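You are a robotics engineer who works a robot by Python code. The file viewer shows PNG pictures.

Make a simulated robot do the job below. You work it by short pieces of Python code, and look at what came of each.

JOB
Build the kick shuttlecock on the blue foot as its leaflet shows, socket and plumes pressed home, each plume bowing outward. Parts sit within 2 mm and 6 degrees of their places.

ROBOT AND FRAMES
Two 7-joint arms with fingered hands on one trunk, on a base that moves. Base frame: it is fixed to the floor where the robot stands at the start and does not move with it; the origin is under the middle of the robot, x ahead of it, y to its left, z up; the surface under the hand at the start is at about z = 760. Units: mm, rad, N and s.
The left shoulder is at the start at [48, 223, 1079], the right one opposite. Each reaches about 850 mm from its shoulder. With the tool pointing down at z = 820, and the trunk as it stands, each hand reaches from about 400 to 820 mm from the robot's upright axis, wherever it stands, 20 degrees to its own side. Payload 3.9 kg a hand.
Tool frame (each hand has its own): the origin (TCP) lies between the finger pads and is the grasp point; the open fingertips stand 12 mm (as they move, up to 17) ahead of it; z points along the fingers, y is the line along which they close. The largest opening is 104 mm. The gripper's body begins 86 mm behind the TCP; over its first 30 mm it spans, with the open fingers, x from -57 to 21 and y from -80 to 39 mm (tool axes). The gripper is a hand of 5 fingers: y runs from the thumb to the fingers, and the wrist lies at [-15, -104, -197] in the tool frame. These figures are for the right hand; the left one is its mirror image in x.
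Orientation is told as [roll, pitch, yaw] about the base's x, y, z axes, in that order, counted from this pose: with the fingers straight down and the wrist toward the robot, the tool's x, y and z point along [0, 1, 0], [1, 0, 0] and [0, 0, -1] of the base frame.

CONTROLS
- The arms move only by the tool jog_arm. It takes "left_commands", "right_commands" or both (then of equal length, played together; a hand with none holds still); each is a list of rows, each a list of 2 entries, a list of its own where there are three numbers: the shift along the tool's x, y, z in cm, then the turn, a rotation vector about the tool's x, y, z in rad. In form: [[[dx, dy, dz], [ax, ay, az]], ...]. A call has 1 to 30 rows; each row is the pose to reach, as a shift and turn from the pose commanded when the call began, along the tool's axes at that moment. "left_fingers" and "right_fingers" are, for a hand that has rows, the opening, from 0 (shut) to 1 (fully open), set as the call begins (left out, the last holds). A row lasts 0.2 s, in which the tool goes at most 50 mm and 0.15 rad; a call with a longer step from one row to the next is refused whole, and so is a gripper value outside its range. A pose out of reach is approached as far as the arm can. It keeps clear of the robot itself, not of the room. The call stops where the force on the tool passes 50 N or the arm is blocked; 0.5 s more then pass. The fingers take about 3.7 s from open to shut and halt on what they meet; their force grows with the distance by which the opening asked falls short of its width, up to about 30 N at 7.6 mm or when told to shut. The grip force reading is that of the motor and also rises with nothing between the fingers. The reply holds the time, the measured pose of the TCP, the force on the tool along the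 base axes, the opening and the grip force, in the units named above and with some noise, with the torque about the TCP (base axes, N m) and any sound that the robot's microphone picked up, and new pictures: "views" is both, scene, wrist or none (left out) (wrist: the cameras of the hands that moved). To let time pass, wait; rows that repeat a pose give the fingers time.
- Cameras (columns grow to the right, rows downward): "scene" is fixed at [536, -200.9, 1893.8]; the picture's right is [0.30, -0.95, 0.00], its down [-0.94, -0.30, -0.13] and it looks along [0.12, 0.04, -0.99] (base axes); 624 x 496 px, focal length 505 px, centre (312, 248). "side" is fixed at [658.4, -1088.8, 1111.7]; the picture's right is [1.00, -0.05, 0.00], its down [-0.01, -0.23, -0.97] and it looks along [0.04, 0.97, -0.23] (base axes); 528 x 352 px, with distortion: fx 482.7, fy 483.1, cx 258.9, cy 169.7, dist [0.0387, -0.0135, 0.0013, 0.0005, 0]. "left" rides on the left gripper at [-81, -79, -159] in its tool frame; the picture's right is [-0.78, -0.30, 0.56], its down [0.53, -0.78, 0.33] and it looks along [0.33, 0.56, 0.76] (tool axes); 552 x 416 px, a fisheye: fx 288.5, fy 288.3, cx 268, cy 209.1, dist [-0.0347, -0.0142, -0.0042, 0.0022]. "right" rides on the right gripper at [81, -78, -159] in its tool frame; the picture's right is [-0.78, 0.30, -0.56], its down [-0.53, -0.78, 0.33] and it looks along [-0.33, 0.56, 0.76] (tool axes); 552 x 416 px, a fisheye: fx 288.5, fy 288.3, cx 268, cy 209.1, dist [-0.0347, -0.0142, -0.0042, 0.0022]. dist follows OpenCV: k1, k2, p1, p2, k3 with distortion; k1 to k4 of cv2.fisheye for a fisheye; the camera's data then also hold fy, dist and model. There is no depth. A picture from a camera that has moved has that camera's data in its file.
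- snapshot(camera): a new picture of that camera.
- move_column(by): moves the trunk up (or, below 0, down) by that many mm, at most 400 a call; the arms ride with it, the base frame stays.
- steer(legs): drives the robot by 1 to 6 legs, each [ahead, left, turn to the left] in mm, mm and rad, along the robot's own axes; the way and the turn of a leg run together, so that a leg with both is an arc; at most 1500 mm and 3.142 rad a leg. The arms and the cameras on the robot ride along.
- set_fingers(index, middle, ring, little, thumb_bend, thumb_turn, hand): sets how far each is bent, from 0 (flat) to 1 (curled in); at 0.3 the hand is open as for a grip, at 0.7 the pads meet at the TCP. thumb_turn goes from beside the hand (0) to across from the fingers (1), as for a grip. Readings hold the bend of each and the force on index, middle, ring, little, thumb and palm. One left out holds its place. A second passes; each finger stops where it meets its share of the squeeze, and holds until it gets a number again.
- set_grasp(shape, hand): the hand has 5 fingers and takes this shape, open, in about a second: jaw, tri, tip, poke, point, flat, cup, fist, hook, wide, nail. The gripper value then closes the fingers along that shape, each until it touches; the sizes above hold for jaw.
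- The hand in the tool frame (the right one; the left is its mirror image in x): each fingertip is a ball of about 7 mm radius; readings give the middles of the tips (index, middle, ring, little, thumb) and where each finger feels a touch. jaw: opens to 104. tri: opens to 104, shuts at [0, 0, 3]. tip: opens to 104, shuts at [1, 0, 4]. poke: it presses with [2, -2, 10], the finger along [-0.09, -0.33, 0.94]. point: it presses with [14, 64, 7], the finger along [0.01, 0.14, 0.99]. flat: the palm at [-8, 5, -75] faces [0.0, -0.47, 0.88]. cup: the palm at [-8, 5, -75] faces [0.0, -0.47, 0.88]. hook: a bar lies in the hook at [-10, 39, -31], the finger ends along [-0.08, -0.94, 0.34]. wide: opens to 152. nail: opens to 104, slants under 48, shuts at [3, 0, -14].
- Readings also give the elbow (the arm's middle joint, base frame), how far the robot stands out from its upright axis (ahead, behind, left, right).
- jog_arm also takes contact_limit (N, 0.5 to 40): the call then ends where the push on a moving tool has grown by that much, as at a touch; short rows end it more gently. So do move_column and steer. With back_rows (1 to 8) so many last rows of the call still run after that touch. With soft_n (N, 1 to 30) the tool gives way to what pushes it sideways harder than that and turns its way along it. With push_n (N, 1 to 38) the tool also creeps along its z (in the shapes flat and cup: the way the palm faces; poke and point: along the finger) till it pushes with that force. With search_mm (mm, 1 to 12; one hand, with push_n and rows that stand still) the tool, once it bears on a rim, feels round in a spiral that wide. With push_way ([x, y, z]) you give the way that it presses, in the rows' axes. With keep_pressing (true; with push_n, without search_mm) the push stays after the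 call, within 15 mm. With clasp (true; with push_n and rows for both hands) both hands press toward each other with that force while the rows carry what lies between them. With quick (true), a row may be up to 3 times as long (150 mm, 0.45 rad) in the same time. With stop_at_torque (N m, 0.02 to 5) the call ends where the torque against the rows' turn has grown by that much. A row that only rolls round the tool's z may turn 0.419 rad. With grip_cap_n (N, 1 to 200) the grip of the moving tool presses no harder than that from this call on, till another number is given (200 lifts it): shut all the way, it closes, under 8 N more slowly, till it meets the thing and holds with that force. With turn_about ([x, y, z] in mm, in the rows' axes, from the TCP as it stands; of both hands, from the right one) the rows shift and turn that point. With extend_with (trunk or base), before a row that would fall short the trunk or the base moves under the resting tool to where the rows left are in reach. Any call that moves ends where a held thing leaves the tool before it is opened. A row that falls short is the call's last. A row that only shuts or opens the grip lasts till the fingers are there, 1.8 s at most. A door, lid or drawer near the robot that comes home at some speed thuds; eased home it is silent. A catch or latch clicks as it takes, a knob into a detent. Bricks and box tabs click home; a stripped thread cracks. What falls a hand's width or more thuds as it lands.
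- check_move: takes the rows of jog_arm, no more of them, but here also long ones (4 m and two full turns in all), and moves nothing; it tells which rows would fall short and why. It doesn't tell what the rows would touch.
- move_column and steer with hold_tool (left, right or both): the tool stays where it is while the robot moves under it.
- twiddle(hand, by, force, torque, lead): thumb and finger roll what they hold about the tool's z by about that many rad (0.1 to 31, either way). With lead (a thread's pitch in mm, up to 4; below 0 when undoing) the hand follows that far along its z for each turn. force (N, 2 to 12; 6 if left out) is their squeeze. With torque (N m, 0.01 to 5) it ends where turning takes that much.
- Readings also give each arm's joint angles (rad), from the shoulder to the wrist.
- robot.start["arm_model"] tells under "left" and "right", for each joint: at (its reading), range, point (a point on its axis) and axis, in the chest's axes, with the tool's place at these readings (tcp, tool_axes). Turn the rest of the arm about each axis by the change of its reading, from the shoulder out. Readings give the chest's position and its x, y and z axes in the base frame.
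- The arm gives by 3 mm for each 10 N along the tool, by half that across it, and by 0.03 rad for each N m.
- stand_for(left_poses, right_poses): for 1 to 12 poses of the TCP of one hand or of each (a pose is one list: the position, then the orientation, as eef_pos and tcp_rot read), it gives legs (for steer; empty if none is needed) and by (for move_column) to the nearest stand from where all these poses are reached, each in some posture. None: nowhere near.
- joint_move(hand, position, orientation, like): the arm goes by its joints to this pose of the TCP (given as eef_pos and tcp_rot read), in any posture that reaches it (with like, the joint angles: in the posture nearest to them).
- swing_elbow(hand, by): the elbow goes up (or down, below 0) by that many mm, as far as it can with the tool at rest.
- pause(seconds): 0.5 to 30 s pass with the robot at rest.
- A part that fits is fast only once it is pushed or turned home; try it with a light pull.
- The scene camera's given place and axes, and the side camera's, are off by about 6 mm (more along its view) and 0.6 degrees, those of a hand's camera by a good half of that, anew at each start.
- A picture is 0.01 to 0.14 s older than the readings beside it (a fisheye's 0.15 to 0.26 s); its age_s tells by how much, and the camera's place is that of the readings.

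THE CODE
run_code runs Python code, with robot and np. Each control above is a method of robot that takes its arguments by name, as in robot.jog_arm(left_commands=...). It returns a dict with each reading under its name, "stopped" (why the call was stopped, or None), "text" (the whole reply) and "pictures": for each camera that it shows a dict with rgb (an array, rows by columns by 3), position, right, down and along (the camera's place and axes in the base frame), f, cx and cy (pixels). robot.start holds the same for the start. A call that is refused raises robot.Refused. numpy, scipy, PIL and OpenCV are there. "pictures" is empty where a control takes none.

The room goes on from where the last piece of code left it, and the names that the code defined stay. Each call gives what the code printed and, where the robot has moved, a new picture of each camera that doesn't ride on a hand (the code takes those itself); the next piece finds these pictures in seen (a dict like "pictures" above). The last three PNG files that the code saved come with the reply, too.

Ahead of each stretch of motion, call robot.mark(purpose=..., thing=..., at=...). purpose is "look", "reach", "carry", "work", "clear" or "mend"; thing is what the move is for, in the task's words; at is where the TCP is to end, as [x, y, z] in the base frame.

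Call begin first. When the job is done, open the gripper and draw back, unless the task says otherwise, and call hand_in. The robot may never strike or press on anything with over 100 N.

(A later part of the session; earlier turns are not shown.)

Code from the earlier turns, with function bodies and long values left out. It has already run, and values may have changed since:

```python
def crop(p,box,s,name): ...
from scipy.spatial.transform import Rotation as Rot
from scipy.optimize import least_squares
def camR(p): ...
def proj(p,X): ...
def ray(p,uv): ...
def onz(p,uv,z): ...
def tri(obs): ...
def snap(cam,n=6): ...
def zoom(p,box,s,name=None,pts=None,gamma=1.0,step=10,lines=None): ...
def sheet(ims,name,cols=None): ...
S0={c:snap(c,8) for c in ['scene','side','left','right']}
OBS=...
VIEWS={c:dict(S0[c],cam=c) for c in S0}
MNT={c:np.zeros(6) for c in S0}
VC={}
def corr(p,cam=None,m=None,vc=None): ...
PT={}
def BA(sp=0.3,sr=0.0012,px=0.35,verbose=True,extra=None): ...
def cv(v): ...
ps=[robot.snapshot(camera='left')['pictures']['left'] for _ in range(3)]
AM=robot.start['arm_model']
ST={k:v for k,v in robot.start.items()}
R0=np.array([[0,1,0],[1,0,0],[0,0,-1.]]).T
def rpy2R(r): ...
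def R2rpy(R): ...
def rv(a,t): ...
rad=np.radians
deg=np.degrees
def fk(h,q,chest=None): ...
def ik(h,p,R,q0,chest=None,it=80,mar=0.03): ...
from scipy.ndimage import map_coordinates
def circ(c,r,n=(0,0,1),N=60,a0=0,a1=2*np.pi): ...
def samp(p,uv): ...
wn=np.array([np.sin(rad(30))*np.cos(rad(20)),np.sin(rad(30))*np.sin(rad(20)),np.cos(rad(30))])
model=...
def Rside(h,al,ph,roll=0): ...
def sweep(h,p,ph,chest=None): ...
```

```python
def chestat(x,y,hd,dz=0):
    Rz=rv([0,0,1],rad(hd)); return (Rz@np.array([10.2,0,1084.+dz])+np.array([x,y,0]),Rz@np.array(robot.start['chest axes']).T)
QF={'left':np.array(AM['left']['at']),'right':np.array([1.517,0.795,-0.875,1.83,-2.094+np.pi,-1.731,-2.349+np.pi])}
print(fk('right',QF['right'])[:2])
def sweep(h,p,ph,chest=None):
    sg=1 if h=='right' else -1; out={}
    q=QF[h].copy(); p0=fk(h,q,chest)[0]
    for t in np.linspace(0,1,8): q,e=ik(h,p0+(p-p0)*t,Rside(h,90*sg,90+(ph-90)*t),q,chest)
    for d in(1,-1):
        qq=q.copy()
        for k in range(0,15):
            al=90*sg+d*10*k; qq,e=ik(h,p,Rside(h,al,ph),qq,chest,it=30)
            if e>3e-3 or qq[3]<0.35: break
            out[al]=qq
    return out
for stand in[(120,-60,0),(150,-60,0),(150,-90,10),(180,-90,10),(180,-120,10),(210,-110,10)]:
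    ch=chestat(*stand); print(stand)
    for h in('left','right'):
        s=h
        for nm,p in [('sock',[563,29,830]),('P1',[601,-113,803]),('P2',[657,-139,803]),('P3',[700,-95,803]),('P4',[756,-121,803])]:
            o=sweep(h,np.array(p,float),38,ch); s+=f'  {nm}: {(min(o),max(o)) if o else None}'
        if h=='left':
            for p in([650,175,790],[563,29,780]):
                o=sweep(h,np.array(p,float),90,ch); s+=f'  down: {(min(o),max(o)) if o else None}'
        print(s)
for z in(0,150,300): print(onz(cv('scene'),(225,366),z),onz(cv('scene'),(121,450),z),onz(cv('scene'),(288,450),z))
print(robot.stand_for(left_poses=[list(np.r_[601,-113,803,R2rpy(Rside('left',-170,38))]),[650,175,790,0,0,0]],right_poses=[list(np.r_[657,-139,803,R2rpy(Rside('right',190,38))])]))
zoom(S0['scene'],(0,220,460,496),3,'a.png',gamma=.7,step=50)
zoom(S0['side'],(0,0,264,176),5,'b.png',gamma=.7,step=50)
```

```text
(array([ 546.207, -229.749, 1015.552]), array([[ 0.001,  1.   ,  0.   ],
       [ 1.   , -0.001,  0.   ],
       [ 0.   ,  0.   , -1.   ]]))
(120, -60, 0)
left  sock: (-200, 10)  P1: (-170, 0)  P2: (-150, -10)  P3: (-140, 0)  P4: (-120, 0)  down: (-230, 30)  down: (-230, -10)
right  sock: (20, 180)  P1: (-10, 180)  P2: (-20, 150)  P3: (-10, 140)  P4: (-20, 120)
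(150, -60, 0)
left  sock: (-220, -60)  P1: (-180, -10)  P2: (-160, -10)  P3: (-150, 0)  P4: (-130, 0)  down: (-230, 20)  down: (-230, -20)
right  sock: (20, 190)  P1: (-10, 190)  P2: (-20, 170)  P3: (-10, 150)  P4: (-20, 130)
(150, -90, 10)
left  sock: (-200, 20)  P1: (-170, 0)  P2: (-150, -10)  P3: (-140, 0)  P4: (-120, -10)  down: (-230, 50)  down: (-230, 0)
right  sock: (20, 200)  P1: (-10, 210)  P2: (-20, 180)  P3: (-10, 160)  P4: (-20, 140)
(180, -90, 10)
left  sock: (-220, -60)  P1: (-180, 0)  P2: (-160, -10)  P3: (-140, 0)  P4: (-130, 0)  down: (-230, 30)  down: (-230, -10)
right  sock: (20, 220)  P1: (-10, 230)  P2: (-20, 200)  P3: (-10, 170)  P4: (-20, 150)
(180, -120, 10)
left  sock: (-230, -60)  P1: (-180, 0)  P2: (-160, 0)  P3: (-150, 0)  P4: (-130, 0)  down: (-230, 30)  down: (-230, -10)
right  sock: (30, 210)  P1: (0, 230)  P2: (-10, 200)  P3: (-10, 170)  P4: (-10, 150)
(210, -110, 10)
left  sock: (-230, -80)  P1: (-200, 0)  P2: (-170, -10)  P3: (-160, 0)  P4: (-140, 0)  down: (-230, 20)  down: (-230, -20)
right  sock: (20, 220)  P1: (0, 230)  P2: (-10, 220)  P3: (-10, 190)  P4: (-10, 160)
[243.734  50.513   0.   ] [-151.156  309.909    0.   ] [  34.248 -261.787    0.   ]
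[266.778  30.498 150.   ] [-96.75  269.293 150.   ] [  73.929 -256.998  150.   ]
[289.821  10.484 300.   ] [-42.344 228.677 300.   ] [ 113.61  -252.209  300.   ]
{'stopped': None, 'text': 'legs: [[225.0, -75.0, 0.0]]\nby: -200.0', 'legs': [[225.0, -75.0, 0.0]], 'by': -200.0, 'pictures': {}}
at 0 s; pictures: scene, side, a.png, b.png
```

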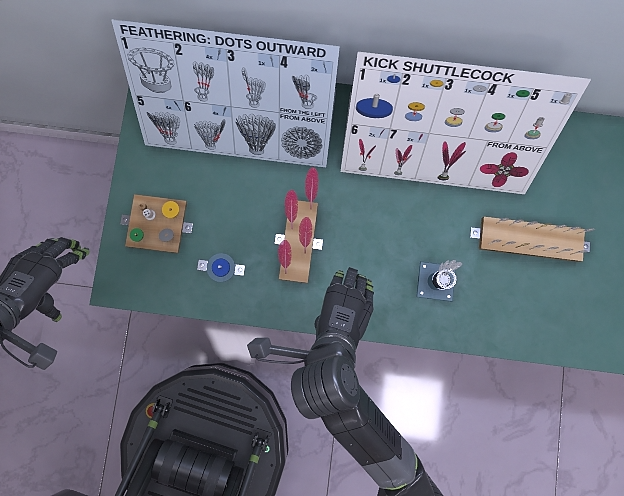

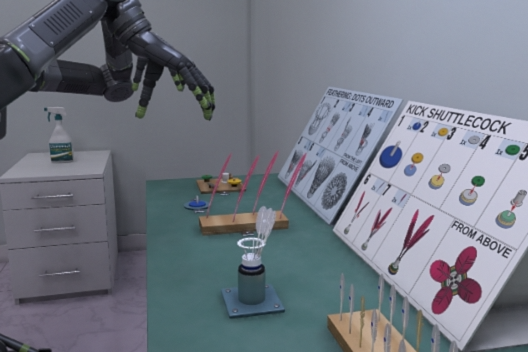

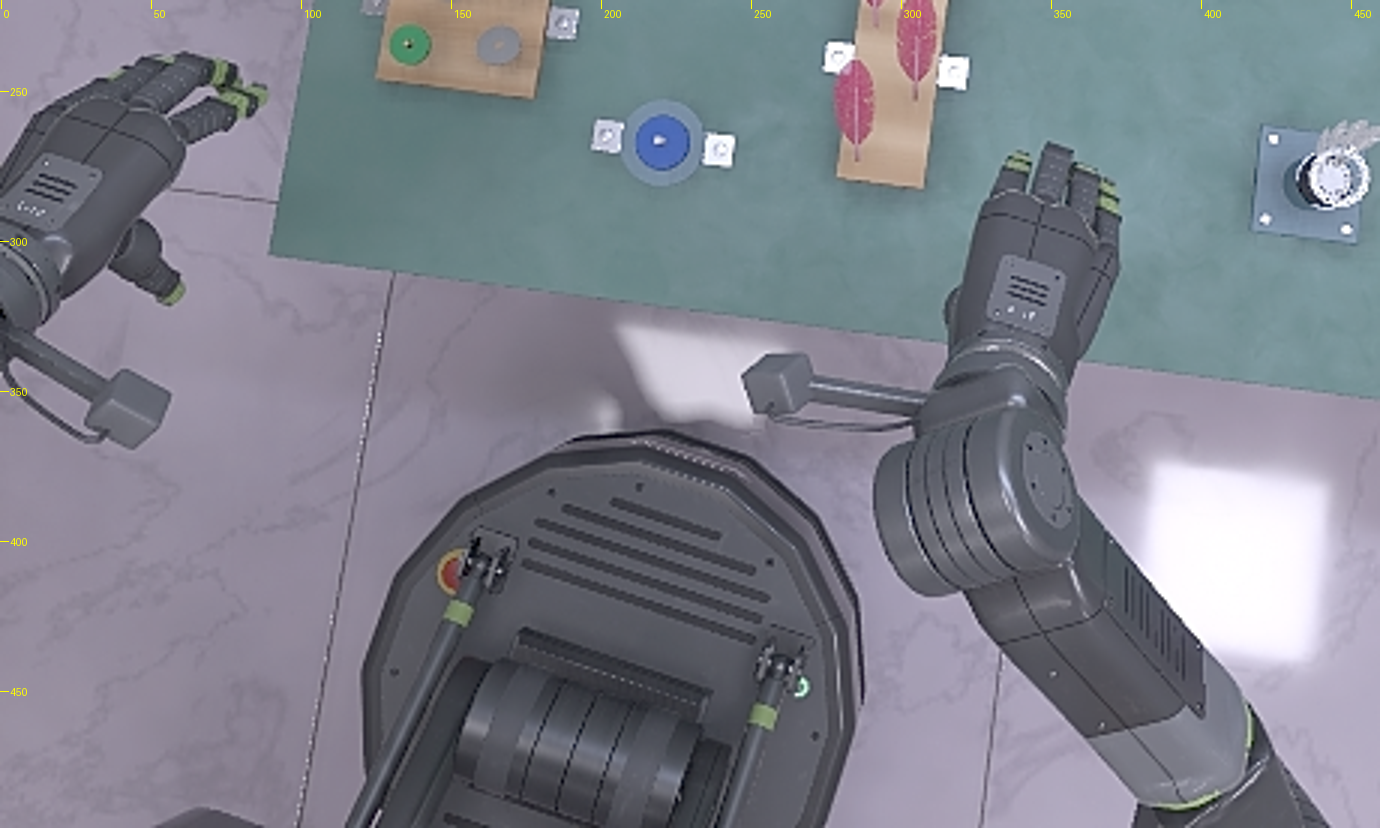

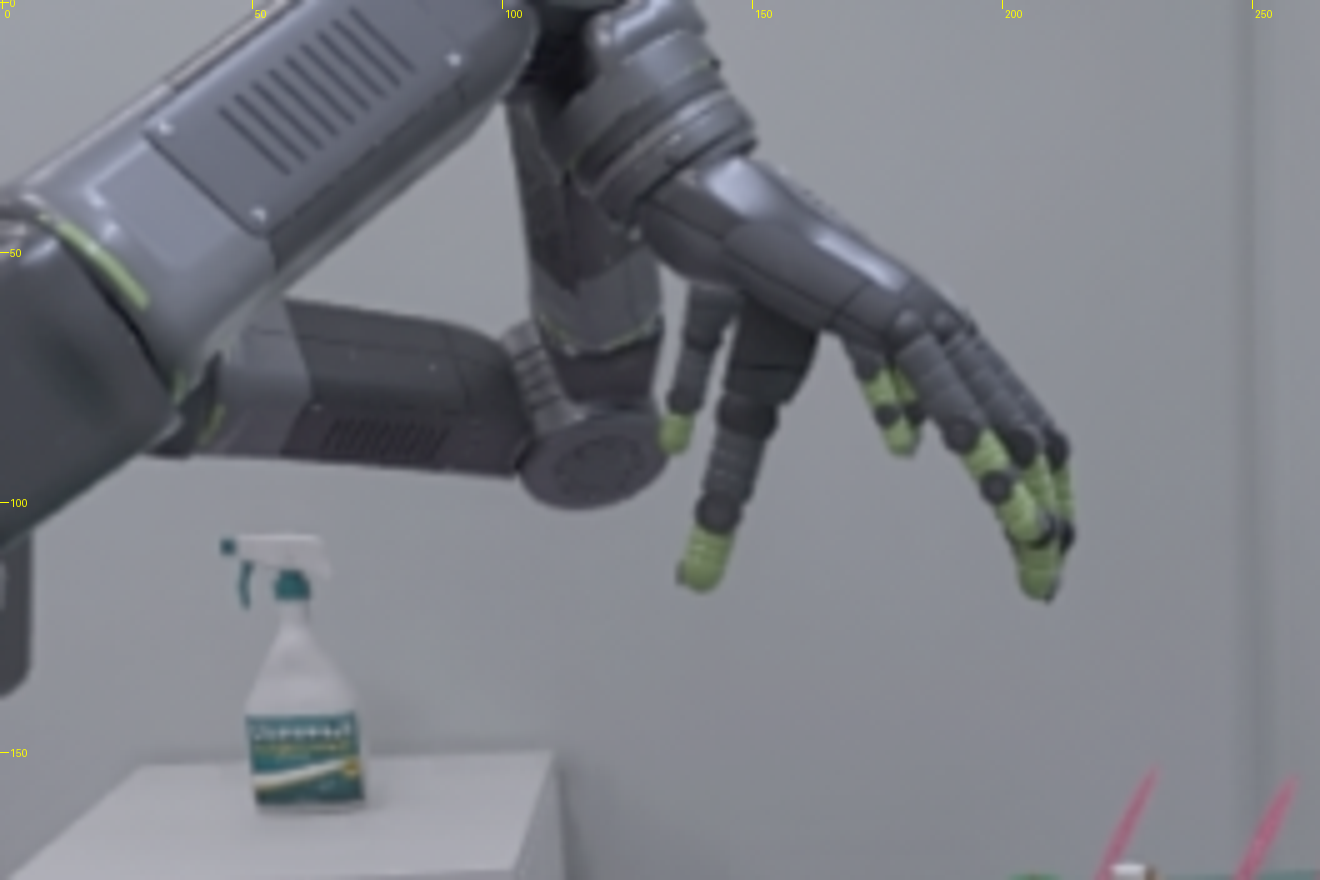

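```python
from scipy.spatial.transform import Slerp
LOG=[]
def upd(r):
    ST.update({k:v for k,v in r.items() if k!='pictures'}); LOG.append({k:v for k,v in r.items() if k!='pictures'}); return r
def pose(h): return np.array(ST[h+'_eef_pos'],float),rpy2R(ST[h+'_tcp_rot'])
def show(h,r=None):
    if r is not None:
        print('stopped:',r['stopped'],'| t',r.get('clock'),{k:v for k,v in r.items() if k not in robot.start})
    print(h,'pos',ST[h+'_eef_pos'],'rot',deg(np.array(ST[h+'_tcp_rot'])).round(1),'F',ST[h+'_ft_force'],'T',ST[h+'_ft_torque'],'w',ST[h+'_grip_width'],'gf',ST[h+'_grasp_force'],'ff',ST[h+'_finger forces'])
    t=ST[h+'_fingertips']; print('  idx',t[0],'thumb',t[4],'q',ST[h+'_joint angles'],'elbow',ST[h+'_elbow'])
def rows_of(h,poses,base=None):
    p0,Rr=base if base is not None else pose(h)
    return [[list(map(float,Rr.T@(p-p0)/10)),list(map(float,Rot.from_matrix(Rr.T@R).as_rotvec()))] for p,R in poses]
def path(h,wps,step=40,astep=0.125,start=None,nmin=2,smooth=0.6):
    W=[start if start is not None else pose(h)]+[(np.array(p,float),R) for p,R in wps]
    L=[max(np.linalg.norm(b[0]-a[0])/step,Rot.from_matrix(a[1].T@b[1]).magnitude()/astep,0.8) for a,b in zip(W,W[1:])]
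    s=np.r_[0,np.cumsum(L)]; sl=Slerp(s,Rot.from_matrix([w[1] for w in W])); Ps=np.array([w[0] for w in W])
    n=max(nmin,int(np.ceil(s[-1]+1.6)))
    w=np.ones(n); 
    if n>=4: w[[0,-1]]=0.4; w[[1,-2]]=0.8
    elif n==3: w[[0,-1]]=0.6
    ts=np.cumsum(w)/w.sum()*s[-1]; out=[]
    for t in ts:
        t=min(t,s[-1]); d=min(smooth,t,s[-1]-t); tt=np.linspace(t-d,t+d,7)
        out.append((np.array([np.interp(tt,s,Ps[:,k]).mean() for k in range(3)]),sl([t]).as_matrix()[0]))
    return out
def run(h,poses,open=None,quiet=False,**kw):
    a={h+'_commands':rows_of(h,poses)}
    if open is not None: a[h+'_fingers']=float(np.clip(open/104,0,1))
    r=upd(robot.jog_arm(**a,**kw))
    if not quiet: show(h,r)
    return r
def go(h,wps,open=None,step=40,astep=0.125,nmin=2,**kw): return run(h,path(h,wps,step,astep,nmin=nmin),open,**kw)
def chk(h,poses):
    r=robot.check_move(**{h+'_commands':rows_of(h,poses)}); print(r['text']); return r
def view(name,cam,n=4):
    p=snap(cam,n); p['cam']=cam; p['st']={k:v for k,v in ST.items() if k not in('pictures','arm_model','text')}; PICS[name]=p; return p
PICS={}
def Rdown(psi): return rpy2R([0,0,rad(psi)])
RY=Rdown(-10)
ps=path('left',[([640,178,900],RY),([650,175,835],RY)])
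chk('left',ps)
robot.mark(purpose='reach',thing='yellow disc',at=[650,175,790])
r=upd(robot.set_grasp(shape='tip',hand='left')); print(r['text'])
r=run('left',ps,open=54); print(r['text'])
p=view('y1','left'); zoom(p,(0,0,552,416),2.5,'a.png',step=50,pts=proj(corr(p),list(PT.values())))
```

```text
every row is in reach
left fingertips at the last pose, as now bent (base frame): [[705.0, 159.0, 833.0], [709.0, 176.0, 832.0], [713.0, 192.0, 836.0], [712.0, 208.0, 855.0], [591.0, 186.0, 834.0]]
clock: 0.9
left_eef_pos: [449.7, 212.0, 1030.3]
left_tcp_rot: [-0.001, 0.002, 0.0]
left_ft_force: [-0.1, 0.1, -0.2]
left_ft_torque: [-0.02, 0.02, 0.0]
left_grip_width: 103.4
left_grasp_force: 0.2
left_shape: tip
left_bend: [0.31, 0.9, 0.92, 0.92, 0.3, 0.97]
left_finger forces: [0.0, 0.0, 0.1, 0.0, 0.0, 0.0]
left_fingertips: [[-0.8, 57.1, 2.9], [8.6, -4.6, -42.9], [25.0, -8.6, -49.9], [35.9, -8.8, -56.3], [-0.4, -59.1, 2.0]]
left_joint angles: [1.433, 0.796, -0.66, 2.168, 1.134, -2.007, 0.988]
left_elbow: [279.9, 449.2, 1030.2]
right_eef_pos: [546.9, -230.0, 1013.2]
right_tcp_rot: [0.001, 0.002, 0.001]
right_ft_force: [-0.3, 0.2, 0.6]
right_ft_torque: [0.01, 0.01, -0.01]
right_grip_width: 103.7
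right_grasp_force: 0.0
right_shape: jaw
right_bend: [0.3, 0.3, 0.3, 0.3, 0.3, 0.97]
right_finger forces: [0.0, 0.0, 0.1, 0.0, 0.0, 0.1]
right_fingertips: [[5.9, 58.1, 3.1], [-11.7, 59.4, 3.6], [-28.4, 59.0, 0.0], [-42.7, 56.8, -19.1], [0.6, -59.5, 2.2]]
right_joint angles: [1.517, 0.796, -0.874, 1.829, -2.093, 1.731, -2.351]
right_elbow: [287.6, -446.1, 1048.1]
trunk travel left (down, up): [-200.0, 191.0]
robot x, y, heading: [-1.3, -2.0, 0.003]
stands out: [624.0, 414.0, 526.0, 526.0]
chest position: [10.1, -0.1, 1084.0]
chest axes: [[0.9912, 0.0, -0.1324], [0.0, 1.0, 0.0], [0.1324, 0.0, 0.9912]]
stopped: None | t 4.0 {"left joints allow a turn about the tool's z of": [1.396, -1.92]}
left pos [650.6, 175.9, 835.3] rot [  0.1   0.1 -10. ] F [-0.8, 0.0, 0.2] T [-0.01, -0.02, 0.01] w 53.0 gf 0.1 ff [0.0, 0.0, 0.0, 0.0, 0.1, 0.1]
  idx [-0.4, 34.5, 4.5] thumb [0.3, -35.7, 3.4] q [1.286, 0.578, -1.03, 1.429, 0.845, -1.246, 0.55] elbow [312.6, 387.3, 972.6]
clock: 4.0
left_eef_pos: [650.6, 175.9, 835.3]
left_tcp_rot: [0.001, 0.002, -0.174]
left_ft_force: [-0.8, 0.0, 0.2]
left_ft_torque: [-0.01, -0.02, 0.01]
left_grip_width: 53.0
left_grasp_force: 0.1
left_shape: tip
left_bend: [0.49, 0.93, 0.95, 0.96, 0.5, 1.0]
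left_finger forces: [0.0, 0.0, 0.0, 0.0, 0.1, 0.1]
left_fingertips: [[-0.4, 34.5, 4.5], [9.5, -4.0, -47.0], [24.6, -7.8, -55.3], [35.9, -7.7, -62.2], [0.3, -35.7, 3.4]]
left_joint angles: [1.286, 0.578, -1.03, 1.429, 0.845, -1.246, 0.55]
left_elbow: [312.6, 387.3, 972.6]
right_eef_pos: [547.9, -230.1, 1013.4]
right_tcp_rot: [0.001, 0.002, 0.001]
right_ft_force: [-0.8, 0.4, 0.0]
right_ft_torque: [0.0, -0.01, -0.01]
right_grip_width: 103.7
right_grasp_force: 0.1
right_shape: jaw
right_bend: [0.3, 0.3, 0.3, 0.3, 0.3, 0.97]
right_finger forces: [0.0, 0.0, 0.0, 0.0, 0.1, 0.0]
right_fingertips: [[5.9, 58.1, 3.1], [-11.7, 59.4, 3.6], [-28.4, 59.0, 0.0], [-42.7, 56.8, -19.1], [0.6, -59.5, 2.2]]
right_joint angles: [1.518, 0.796, -0.874, 1.833, -2.093, 1.731, -2.349]
right_elbow: [287.6, -446.1, 1048.1]
left joints allow a turn about the tool's z of: [1.396, -1.92]
trunk travel left (down, up): [-200.0, 191.0]
robot x, y, heading: [-1.3, -2.0, 0.003]
stands out: [703.0, 414.0, 467.0, 527.0]
chest position: [10.4, -1.1, 1081.8]
chest axes: [[0.9911, 0.0, -0.1333], [0.0, 1.0, 0.0003], [0.1333, -0.0003, 0.9911]]
at 4 s; pictures: scene, side, a.png
```

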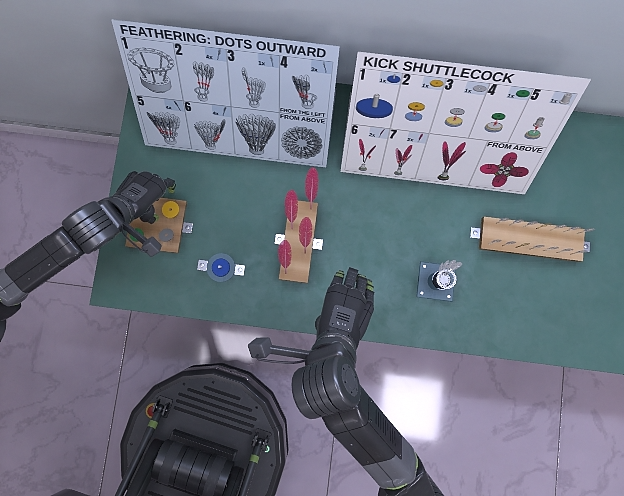

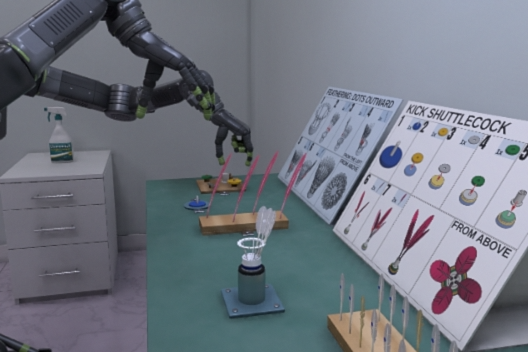

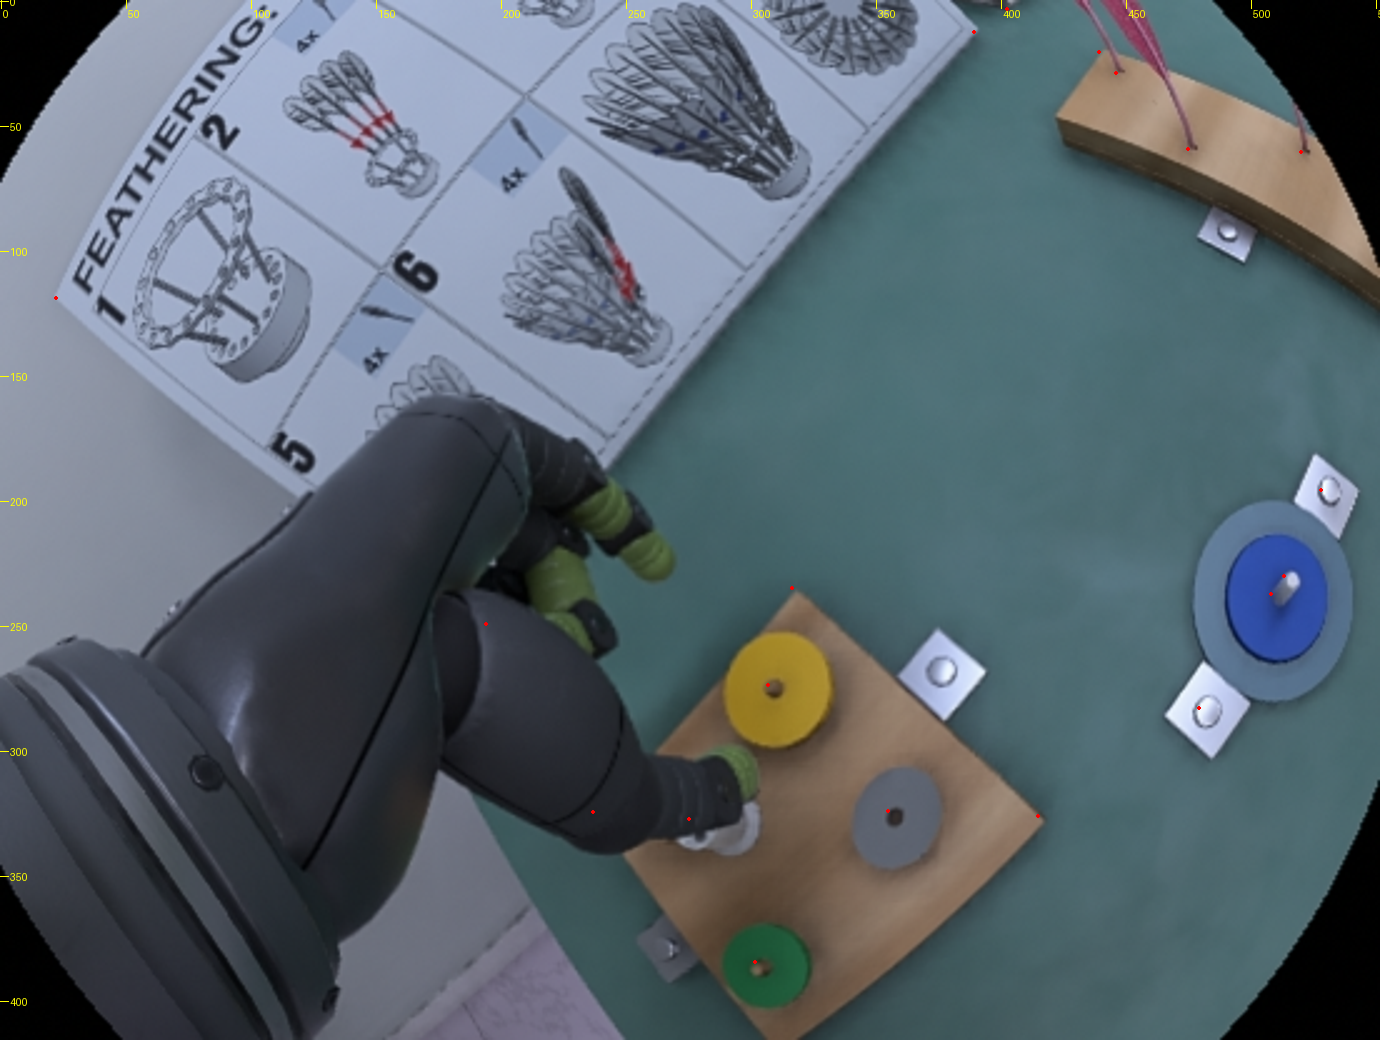

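```python
p=PICS['y1']
def tipsw(h,st=None):
    st=st or ST; P_=np.array(st[h+'_eef_pos']); R=rpy2R(st[h+'_tcp_rot']); return np.array(st[h+'_fingertips'])@R.T+P_
def ball(c,X,r): return proj(c,circ(X,r,np.array(X)-c['position'],N=40))
c=corr(p); T=tipsw('left')
zoom(p,(235,200,425,416),6,'a.png',lines=[ball(c,T[0],7),ball(c,T[4],7)],gamma=.8)
zoom(p,(460,175,552,310),9,'b.png')
sheet([zoom(p,(375,0,552,115),7),zoom(p,(15,108,35,128),10,step=5)],'c.png',1)
```

```text
at 4 s; pictures: a.png, b.png, c.png
```

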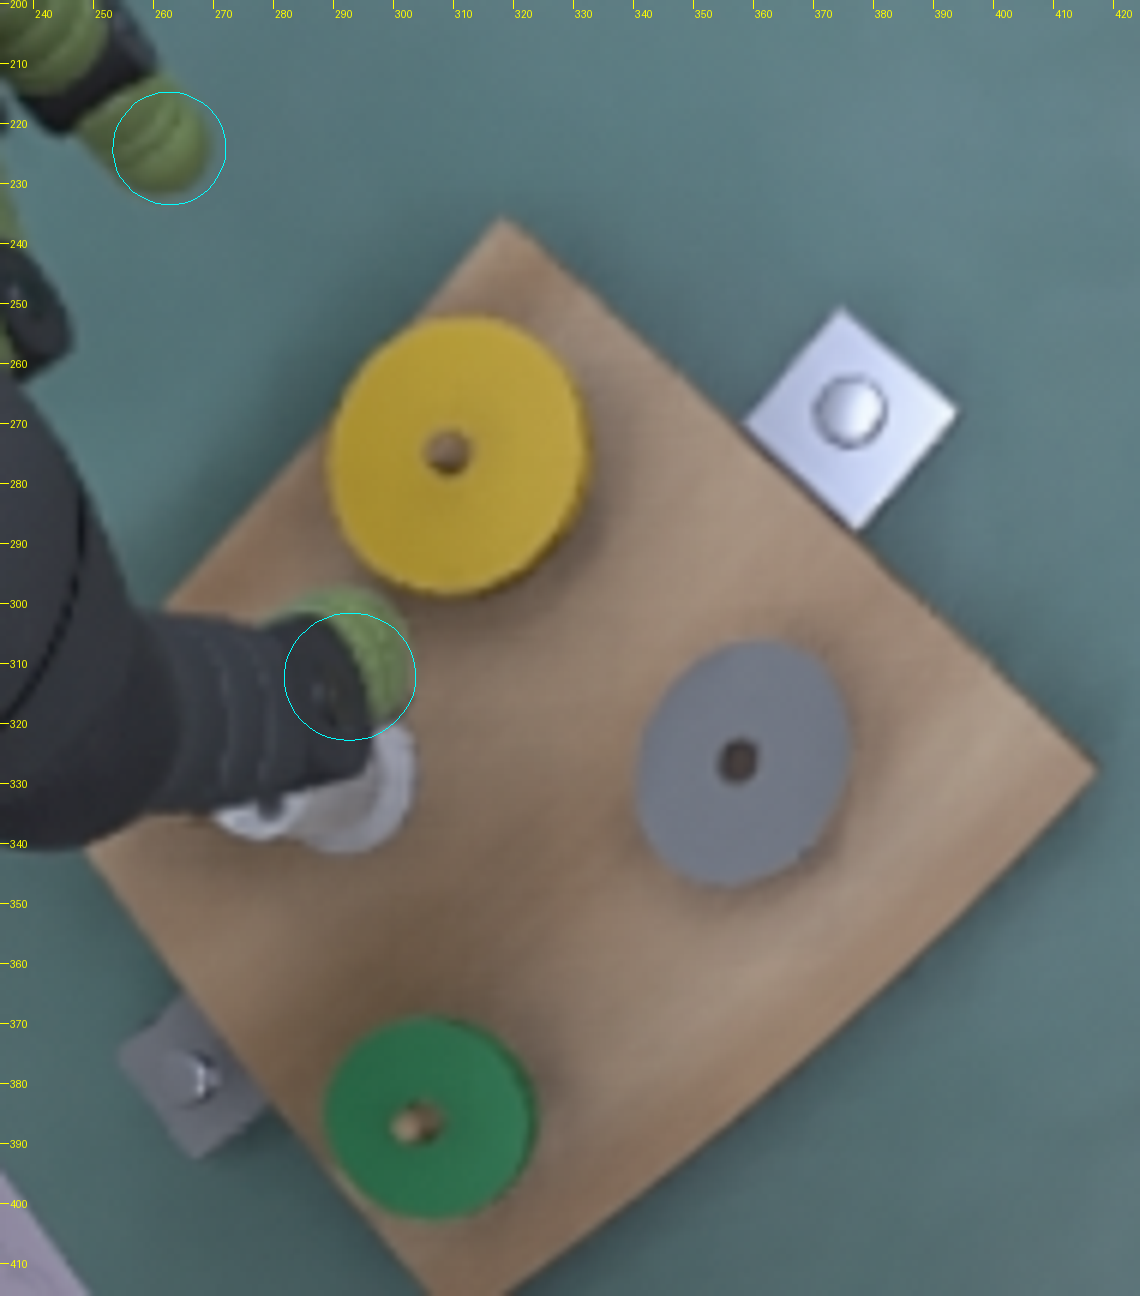

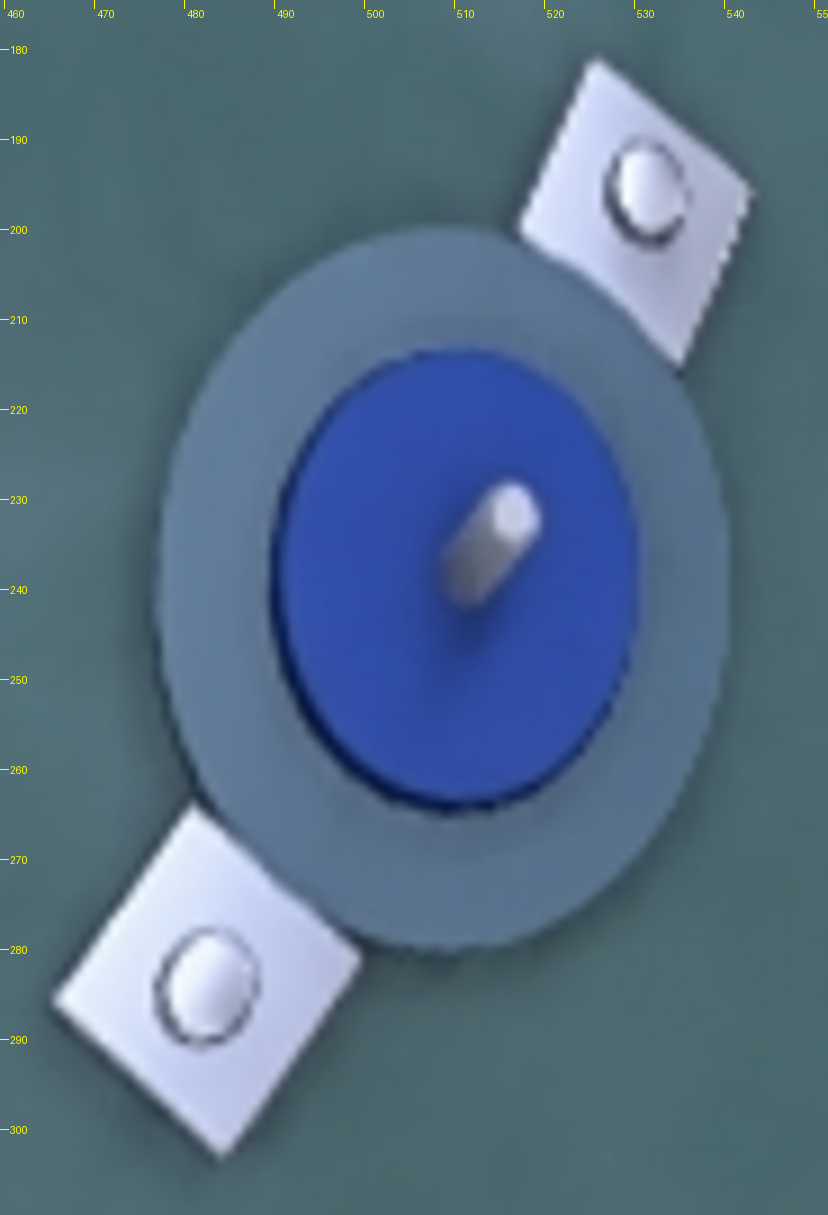

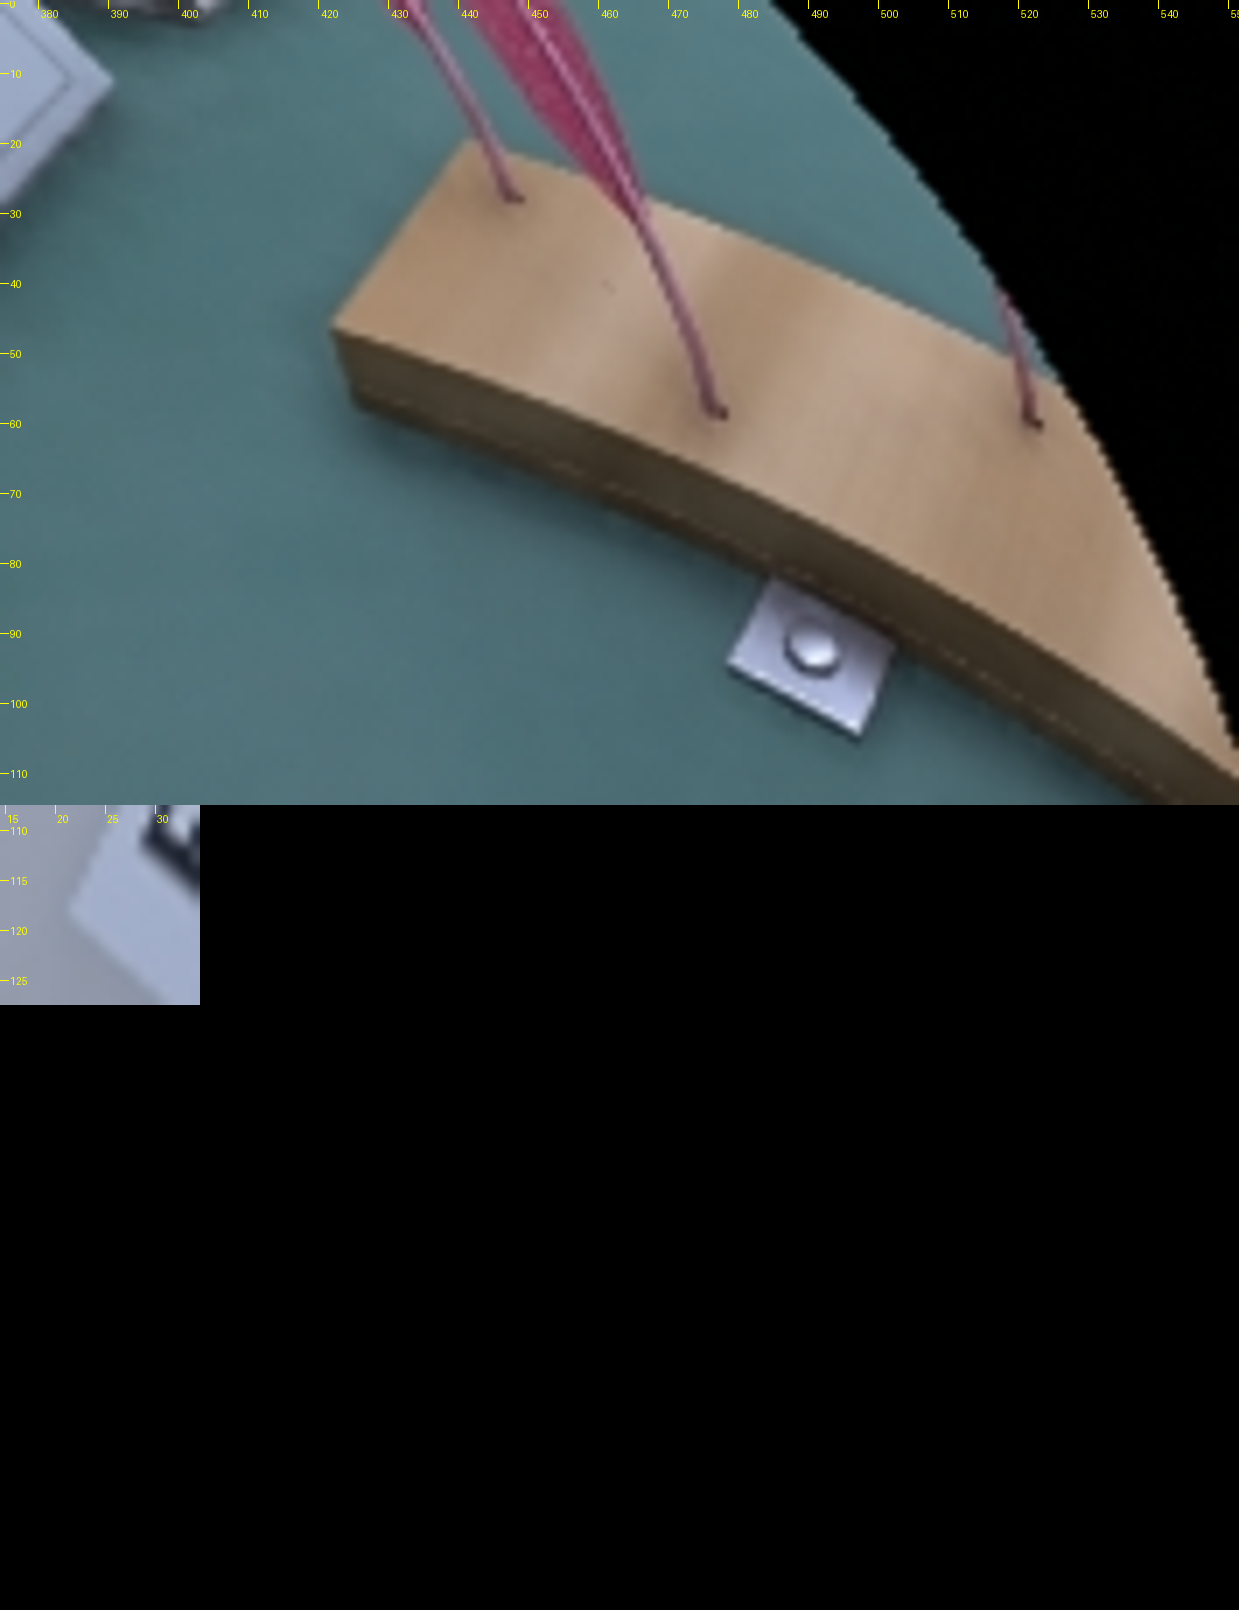

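```python
def add(v,box,s,pts):
    VIEWS[v]=PICS[v] if v in PICS else VIEWS[v]
    for k,(X,Y) in pts.items(): OBS.setdefault(k,{})[v]=(X/s+box[0]-.5,Y/s+box[1]-.5)
add('y1',(235,200),6,{'bFR':(501,213),'bNR':(1100,771),'tBa':(841,305),'tBb':(959,411),'ypeg':(443,450),'gpeg':(407,1127),'wpeg':(738,760)})
add('y1',(460,175),9,{'tLa':(51,1001),'tLb':(222,1162),'tRa':(596,57),'tRb':(755,189),'postT':(516,511),'postB':(466,578),'scR':(648,193),'scL':(208,987)})
add('y1',(375,0),7,{'L1BR':(116,84),'rFR':(467,139),'rFL':(329,326),'P4':(511,199),'P3':(714,413),'P2':(1031,424)})
add('y1',(15,108),10,{'L1TL':(67,106)})
add('left',(280,140),7.5,{'tLa':(951,363),'tLb':(1026,438),'tRa':(1260,46),'tRb':(1335,111),'tBa':(637,216),'tBb':(708,279)})
add('left',(375,0),8,{'rFL':(271,570)})
add('right',(0,60),6,{'tRa':(391,808),'tRb':(354,891),'tLa':(96,652),'tLb':(54,727)})
def flat(M,V,X):
    r=[]
    for g in(['bFR','bNR','bNL','bFL'],['tLa','tLb','tRa','tRb','tBa','tBb'],['rNL','rNR','rFR','rFL','P1','P2','P3','P4'],['L1BR','L1BL','L2BL'],['L1TL','L1TR','L2TL','L2TR']):
        z=np.array([X[k][2] for k in g]); r+=list((z-z.mean())/0.3)
    r+=list((X['postT']-X['postB'])[:2]/0.1)
    return np.array(r)
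BA(extra=flat)
```

```text
scene [-2.482  2.635 10.246] [-0.486 -0.267 -0.166] +- [2.533 2.593 2.602] [0.139 0.133 0.122]
side [-0.538 -4.261  5.852] [-0.106 -0.002  0.013] +- [2.451 2.296 2.689] [0.09  0.127 0.116]
left [-1.239 -1.106  2.076] [ 0.     0.224 -0.048] +- [1.61  1.611 1.985] [0.112 0.1   0.109]
right [-0.38   1.543 -2.315] [-0.088  0.081  0.082] +- [1.537 1.518 1.881] [0.148 0.113 0.129]
bFR [679.  150.9 771.3] [2.  1.8 2.1] 0.42
bNR [561.7 128.9 771.2] [1.8 1.7 2.1] 0.3
bNL [540.5 245.5 771.3] [2.  1.9 2.1] 0.38
bFL [657.6 267.9 771.3] [2.1 2.  2.1] 0.03
postT [560.5  28.4 790.6] [1.7 1.6 2. ] 0.51
postB [560.5  28.4 770.2] [1.7 1.6 2.1] 0.38
scR [568.3 -13.8 768.3] [1.7 1.6 2.1] 0.33
scL [552.7  69.5 767. ] [1.8 1.7 2.2] 0.37
sockT [623.5 216.  798. ] [2.  1.9 2.2] 0.19
ypeg [647.5 172.1 790.1] [1.9 1.8 2.2] 0.31
gpeg [571.5 225.  790.3] [1.9 1.9 2.2] 0.24
wpeg [591.6 164.2 781. ] [1.9 1.8 2.5] 0.25
rNL [ 575.2 -103.2  782.4] [1.7 1.5 2. ] 0.54
rNR [ 586.5 -165.9  782.3] [1.7 1.5 2. ] 0.41
rFR [ 762.3 -133.5  782.3] [1.8 1.7 2. ] 0.09
P1 [ 591.7 -114.   782.3] [1.7 1.5 2. ] 0.41
P2 [ 647.6 -140.2  782.3] [1.7 1.6 2. ] 0.33
P3 [689.8 -96.  782.3] [1.8 1.6 2. ] 0.46
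P4 [ 745.7 -122.2  782.2] [1.8 1.7 2. ] 0.48
T1 [ 645.5 -102.9  919.2] [1.7 1.6 2. ] 0.08
T2 [ 701.  -129.2  919.6] [1.7 1.6 2. ] 0.41
T3 [743.8 -84.9 919.9] [1.8 1.6 2. ] 0.41
T4 [ 799.4 -111.   919.8] [1.8 1.6 2. ] 0.22
L1BR [ 849.1 -125.3  768. ] [1.9 1.7 2.1] 0.18
L1TL [ 920.5  312.9 1027. ] [2.3 2.1 2. ] 0.22
L1TR [ 997.   -98.2 1027.1] [2.1 1.9 2. ] 0.3
L1BL [773.2 285.3 768. ] [2.2 2.1 2.1] 0.35
L2TL [ 996.8 -131.3 1027. ] [2.1 1.8 2. ] 0.09
L2TR [1074.3 -542.6 1027. ] [2.5 2.2 2. ] 0.14
L2BL [ 849.4 -158.9  767.8] [1.9 1.7 2.1] 0.3
tabNL [393.5 277.7 764.5] [2.  2.  2.4] 0.21
tBa [635.7 120.6 766.6] [1.9 1.7 2.1] 0.53
tBb [612.9 116.5 766.6] [1.9 1.7 2.1] 0.44
tLa [562.4  81.1 766.6] [1.8 1.7 2.1] 0.41
tLb [539.8  77.2 766.6] [1.8 1.7 2. ] 0.26
tRa [581.1 -21.  766.7] [1.7 1.6 2. ] 0.37
tRb [558.7 -25.2 766.6] [1.7 1.6 2. ] 0.03
rFL [750.9 -70.9 782.3] [1.9 1.7 2. ] 0.07
at 4 s; pictures: none, as the robot has not moved
```

```python
def flat(M,V,X):
    r=[]
    for g in(['bFR','bNR','bNL','bFL'],['tLa','tLb','tRa','tRb','tBa','tBb'],['rNL','rNR','rFR','rFL','P1','P2','P3','P4'],['L1BR','L1BL','L2BL'],['L1TL','L1TR','L2TL','L2TR']):
        z=np.array([X[k][2] for k in g]); r+=list((z-z.mean())/0.3)
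    r+=list((X['postT']-X['postB'])[:2]/0.1)
    for a,b,d in[('bNR','bFR',120),('bNR','bNL',120),('rNL','rFL',180),('rNR','rFR',180)]: r.append((np.linalg.norm(X[a]-X[b])-d)/0.5)
    return np.array(r)
BA(sp=0.8,sr=0.002,extra=flat,verbose=False)
for k in['ypeg','gpeg','wpeg','postT','postB','bFR','bNR','tabNL','tLa']: print(k,PT[k])
print(VC)
def truepose(v,h=None):
    p=VIEWS[v]; h=h or p['cam']; st=p['st']; P_=np.array(st[h+'_eef_pos']); R=rpy2R(st[h+'_tcp_rot']); vc=VC[v]; D=Rot.from_rotvec(vc[3:]).as_matrix()
    c0=corr(p)['position']; return c0+vc[:3]+D@(P_-c0),D@R
tp,tR=truepose('y1'); T=np.array(ST['left_fingertips'])@tR.T+tp; print(tp,T[[0,4]])
ims=[]
for cam in['side','scene','right']:
    p=view('y1'+cam,cam); c=corr(p,vc=VC.get(cam)); u,v=proj(c,tp+[0,0,-20])[0]
    ims.append(zoom(p,(u-30,v-30,u+30,v+30),11,lines=[ball(c,T[0],7),ball(c,T[4],7)],gamma=.7,pts=proj(c,list(PT.values()))))
c=cv('y1'); ims.append(zoom(c,(220,205,340,325),5.5,lines=[ball(c,T[0],7),ball(c,T[4],7)],gamma=.7))
sheet(ims,'a.png',2)
```

```text
scene [-1.56   2.69   6.363] [-0.411 -0.261 -0.183] +- [2.58  2.624 2.498] [0.142 0.135 0.128]
side [ 1.194 -2.774  0.405] [-0.111  0.01  -0.06 ] +- [2.572 2.298 2.674] [0.09  0.13  0.123]
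left [-1.503 -0.647  2.803] [ 0.009  0.131 -0.063] +- [1.641 1.651 2.013] [0.131 0.122 0.122]
right [-0.064  1.479 -1.726] [-0.032  0.098  0.081] +- [1.613 1.604 1.972] [0.159 0.13  0.142]
ypeg [649.252 173.48  787.889]
gpeg [572.767 226.702 787.999]
wpeg [592.94  165.46  778.646]
postT [561.742  28.861 788.244]
postB [561.726  28.866 767.79 ]
bFR [680.985 152.208 768.835]
bNR [563.011 129.935 768.708]
tabNL [393.674 279.726 761.687]
tLa [563.684  81.923 764.095]
{'left': array([-0.675, -0.216,  0.632, -0.001,  0.001, -0.001]), 'right': array([-0.211, -0.064,  0.008, -0.   , -0.   , -0.001]), 'y1': array([ 0.943,  0.218, -0.62 ,  0.   , -0.001,  0.001])}
[651.63  176.208 834.766] [[685.54  169.872 830.224]
 [616.513 182.664 831.41 ]]
at 4 s; pictures: a.png
```

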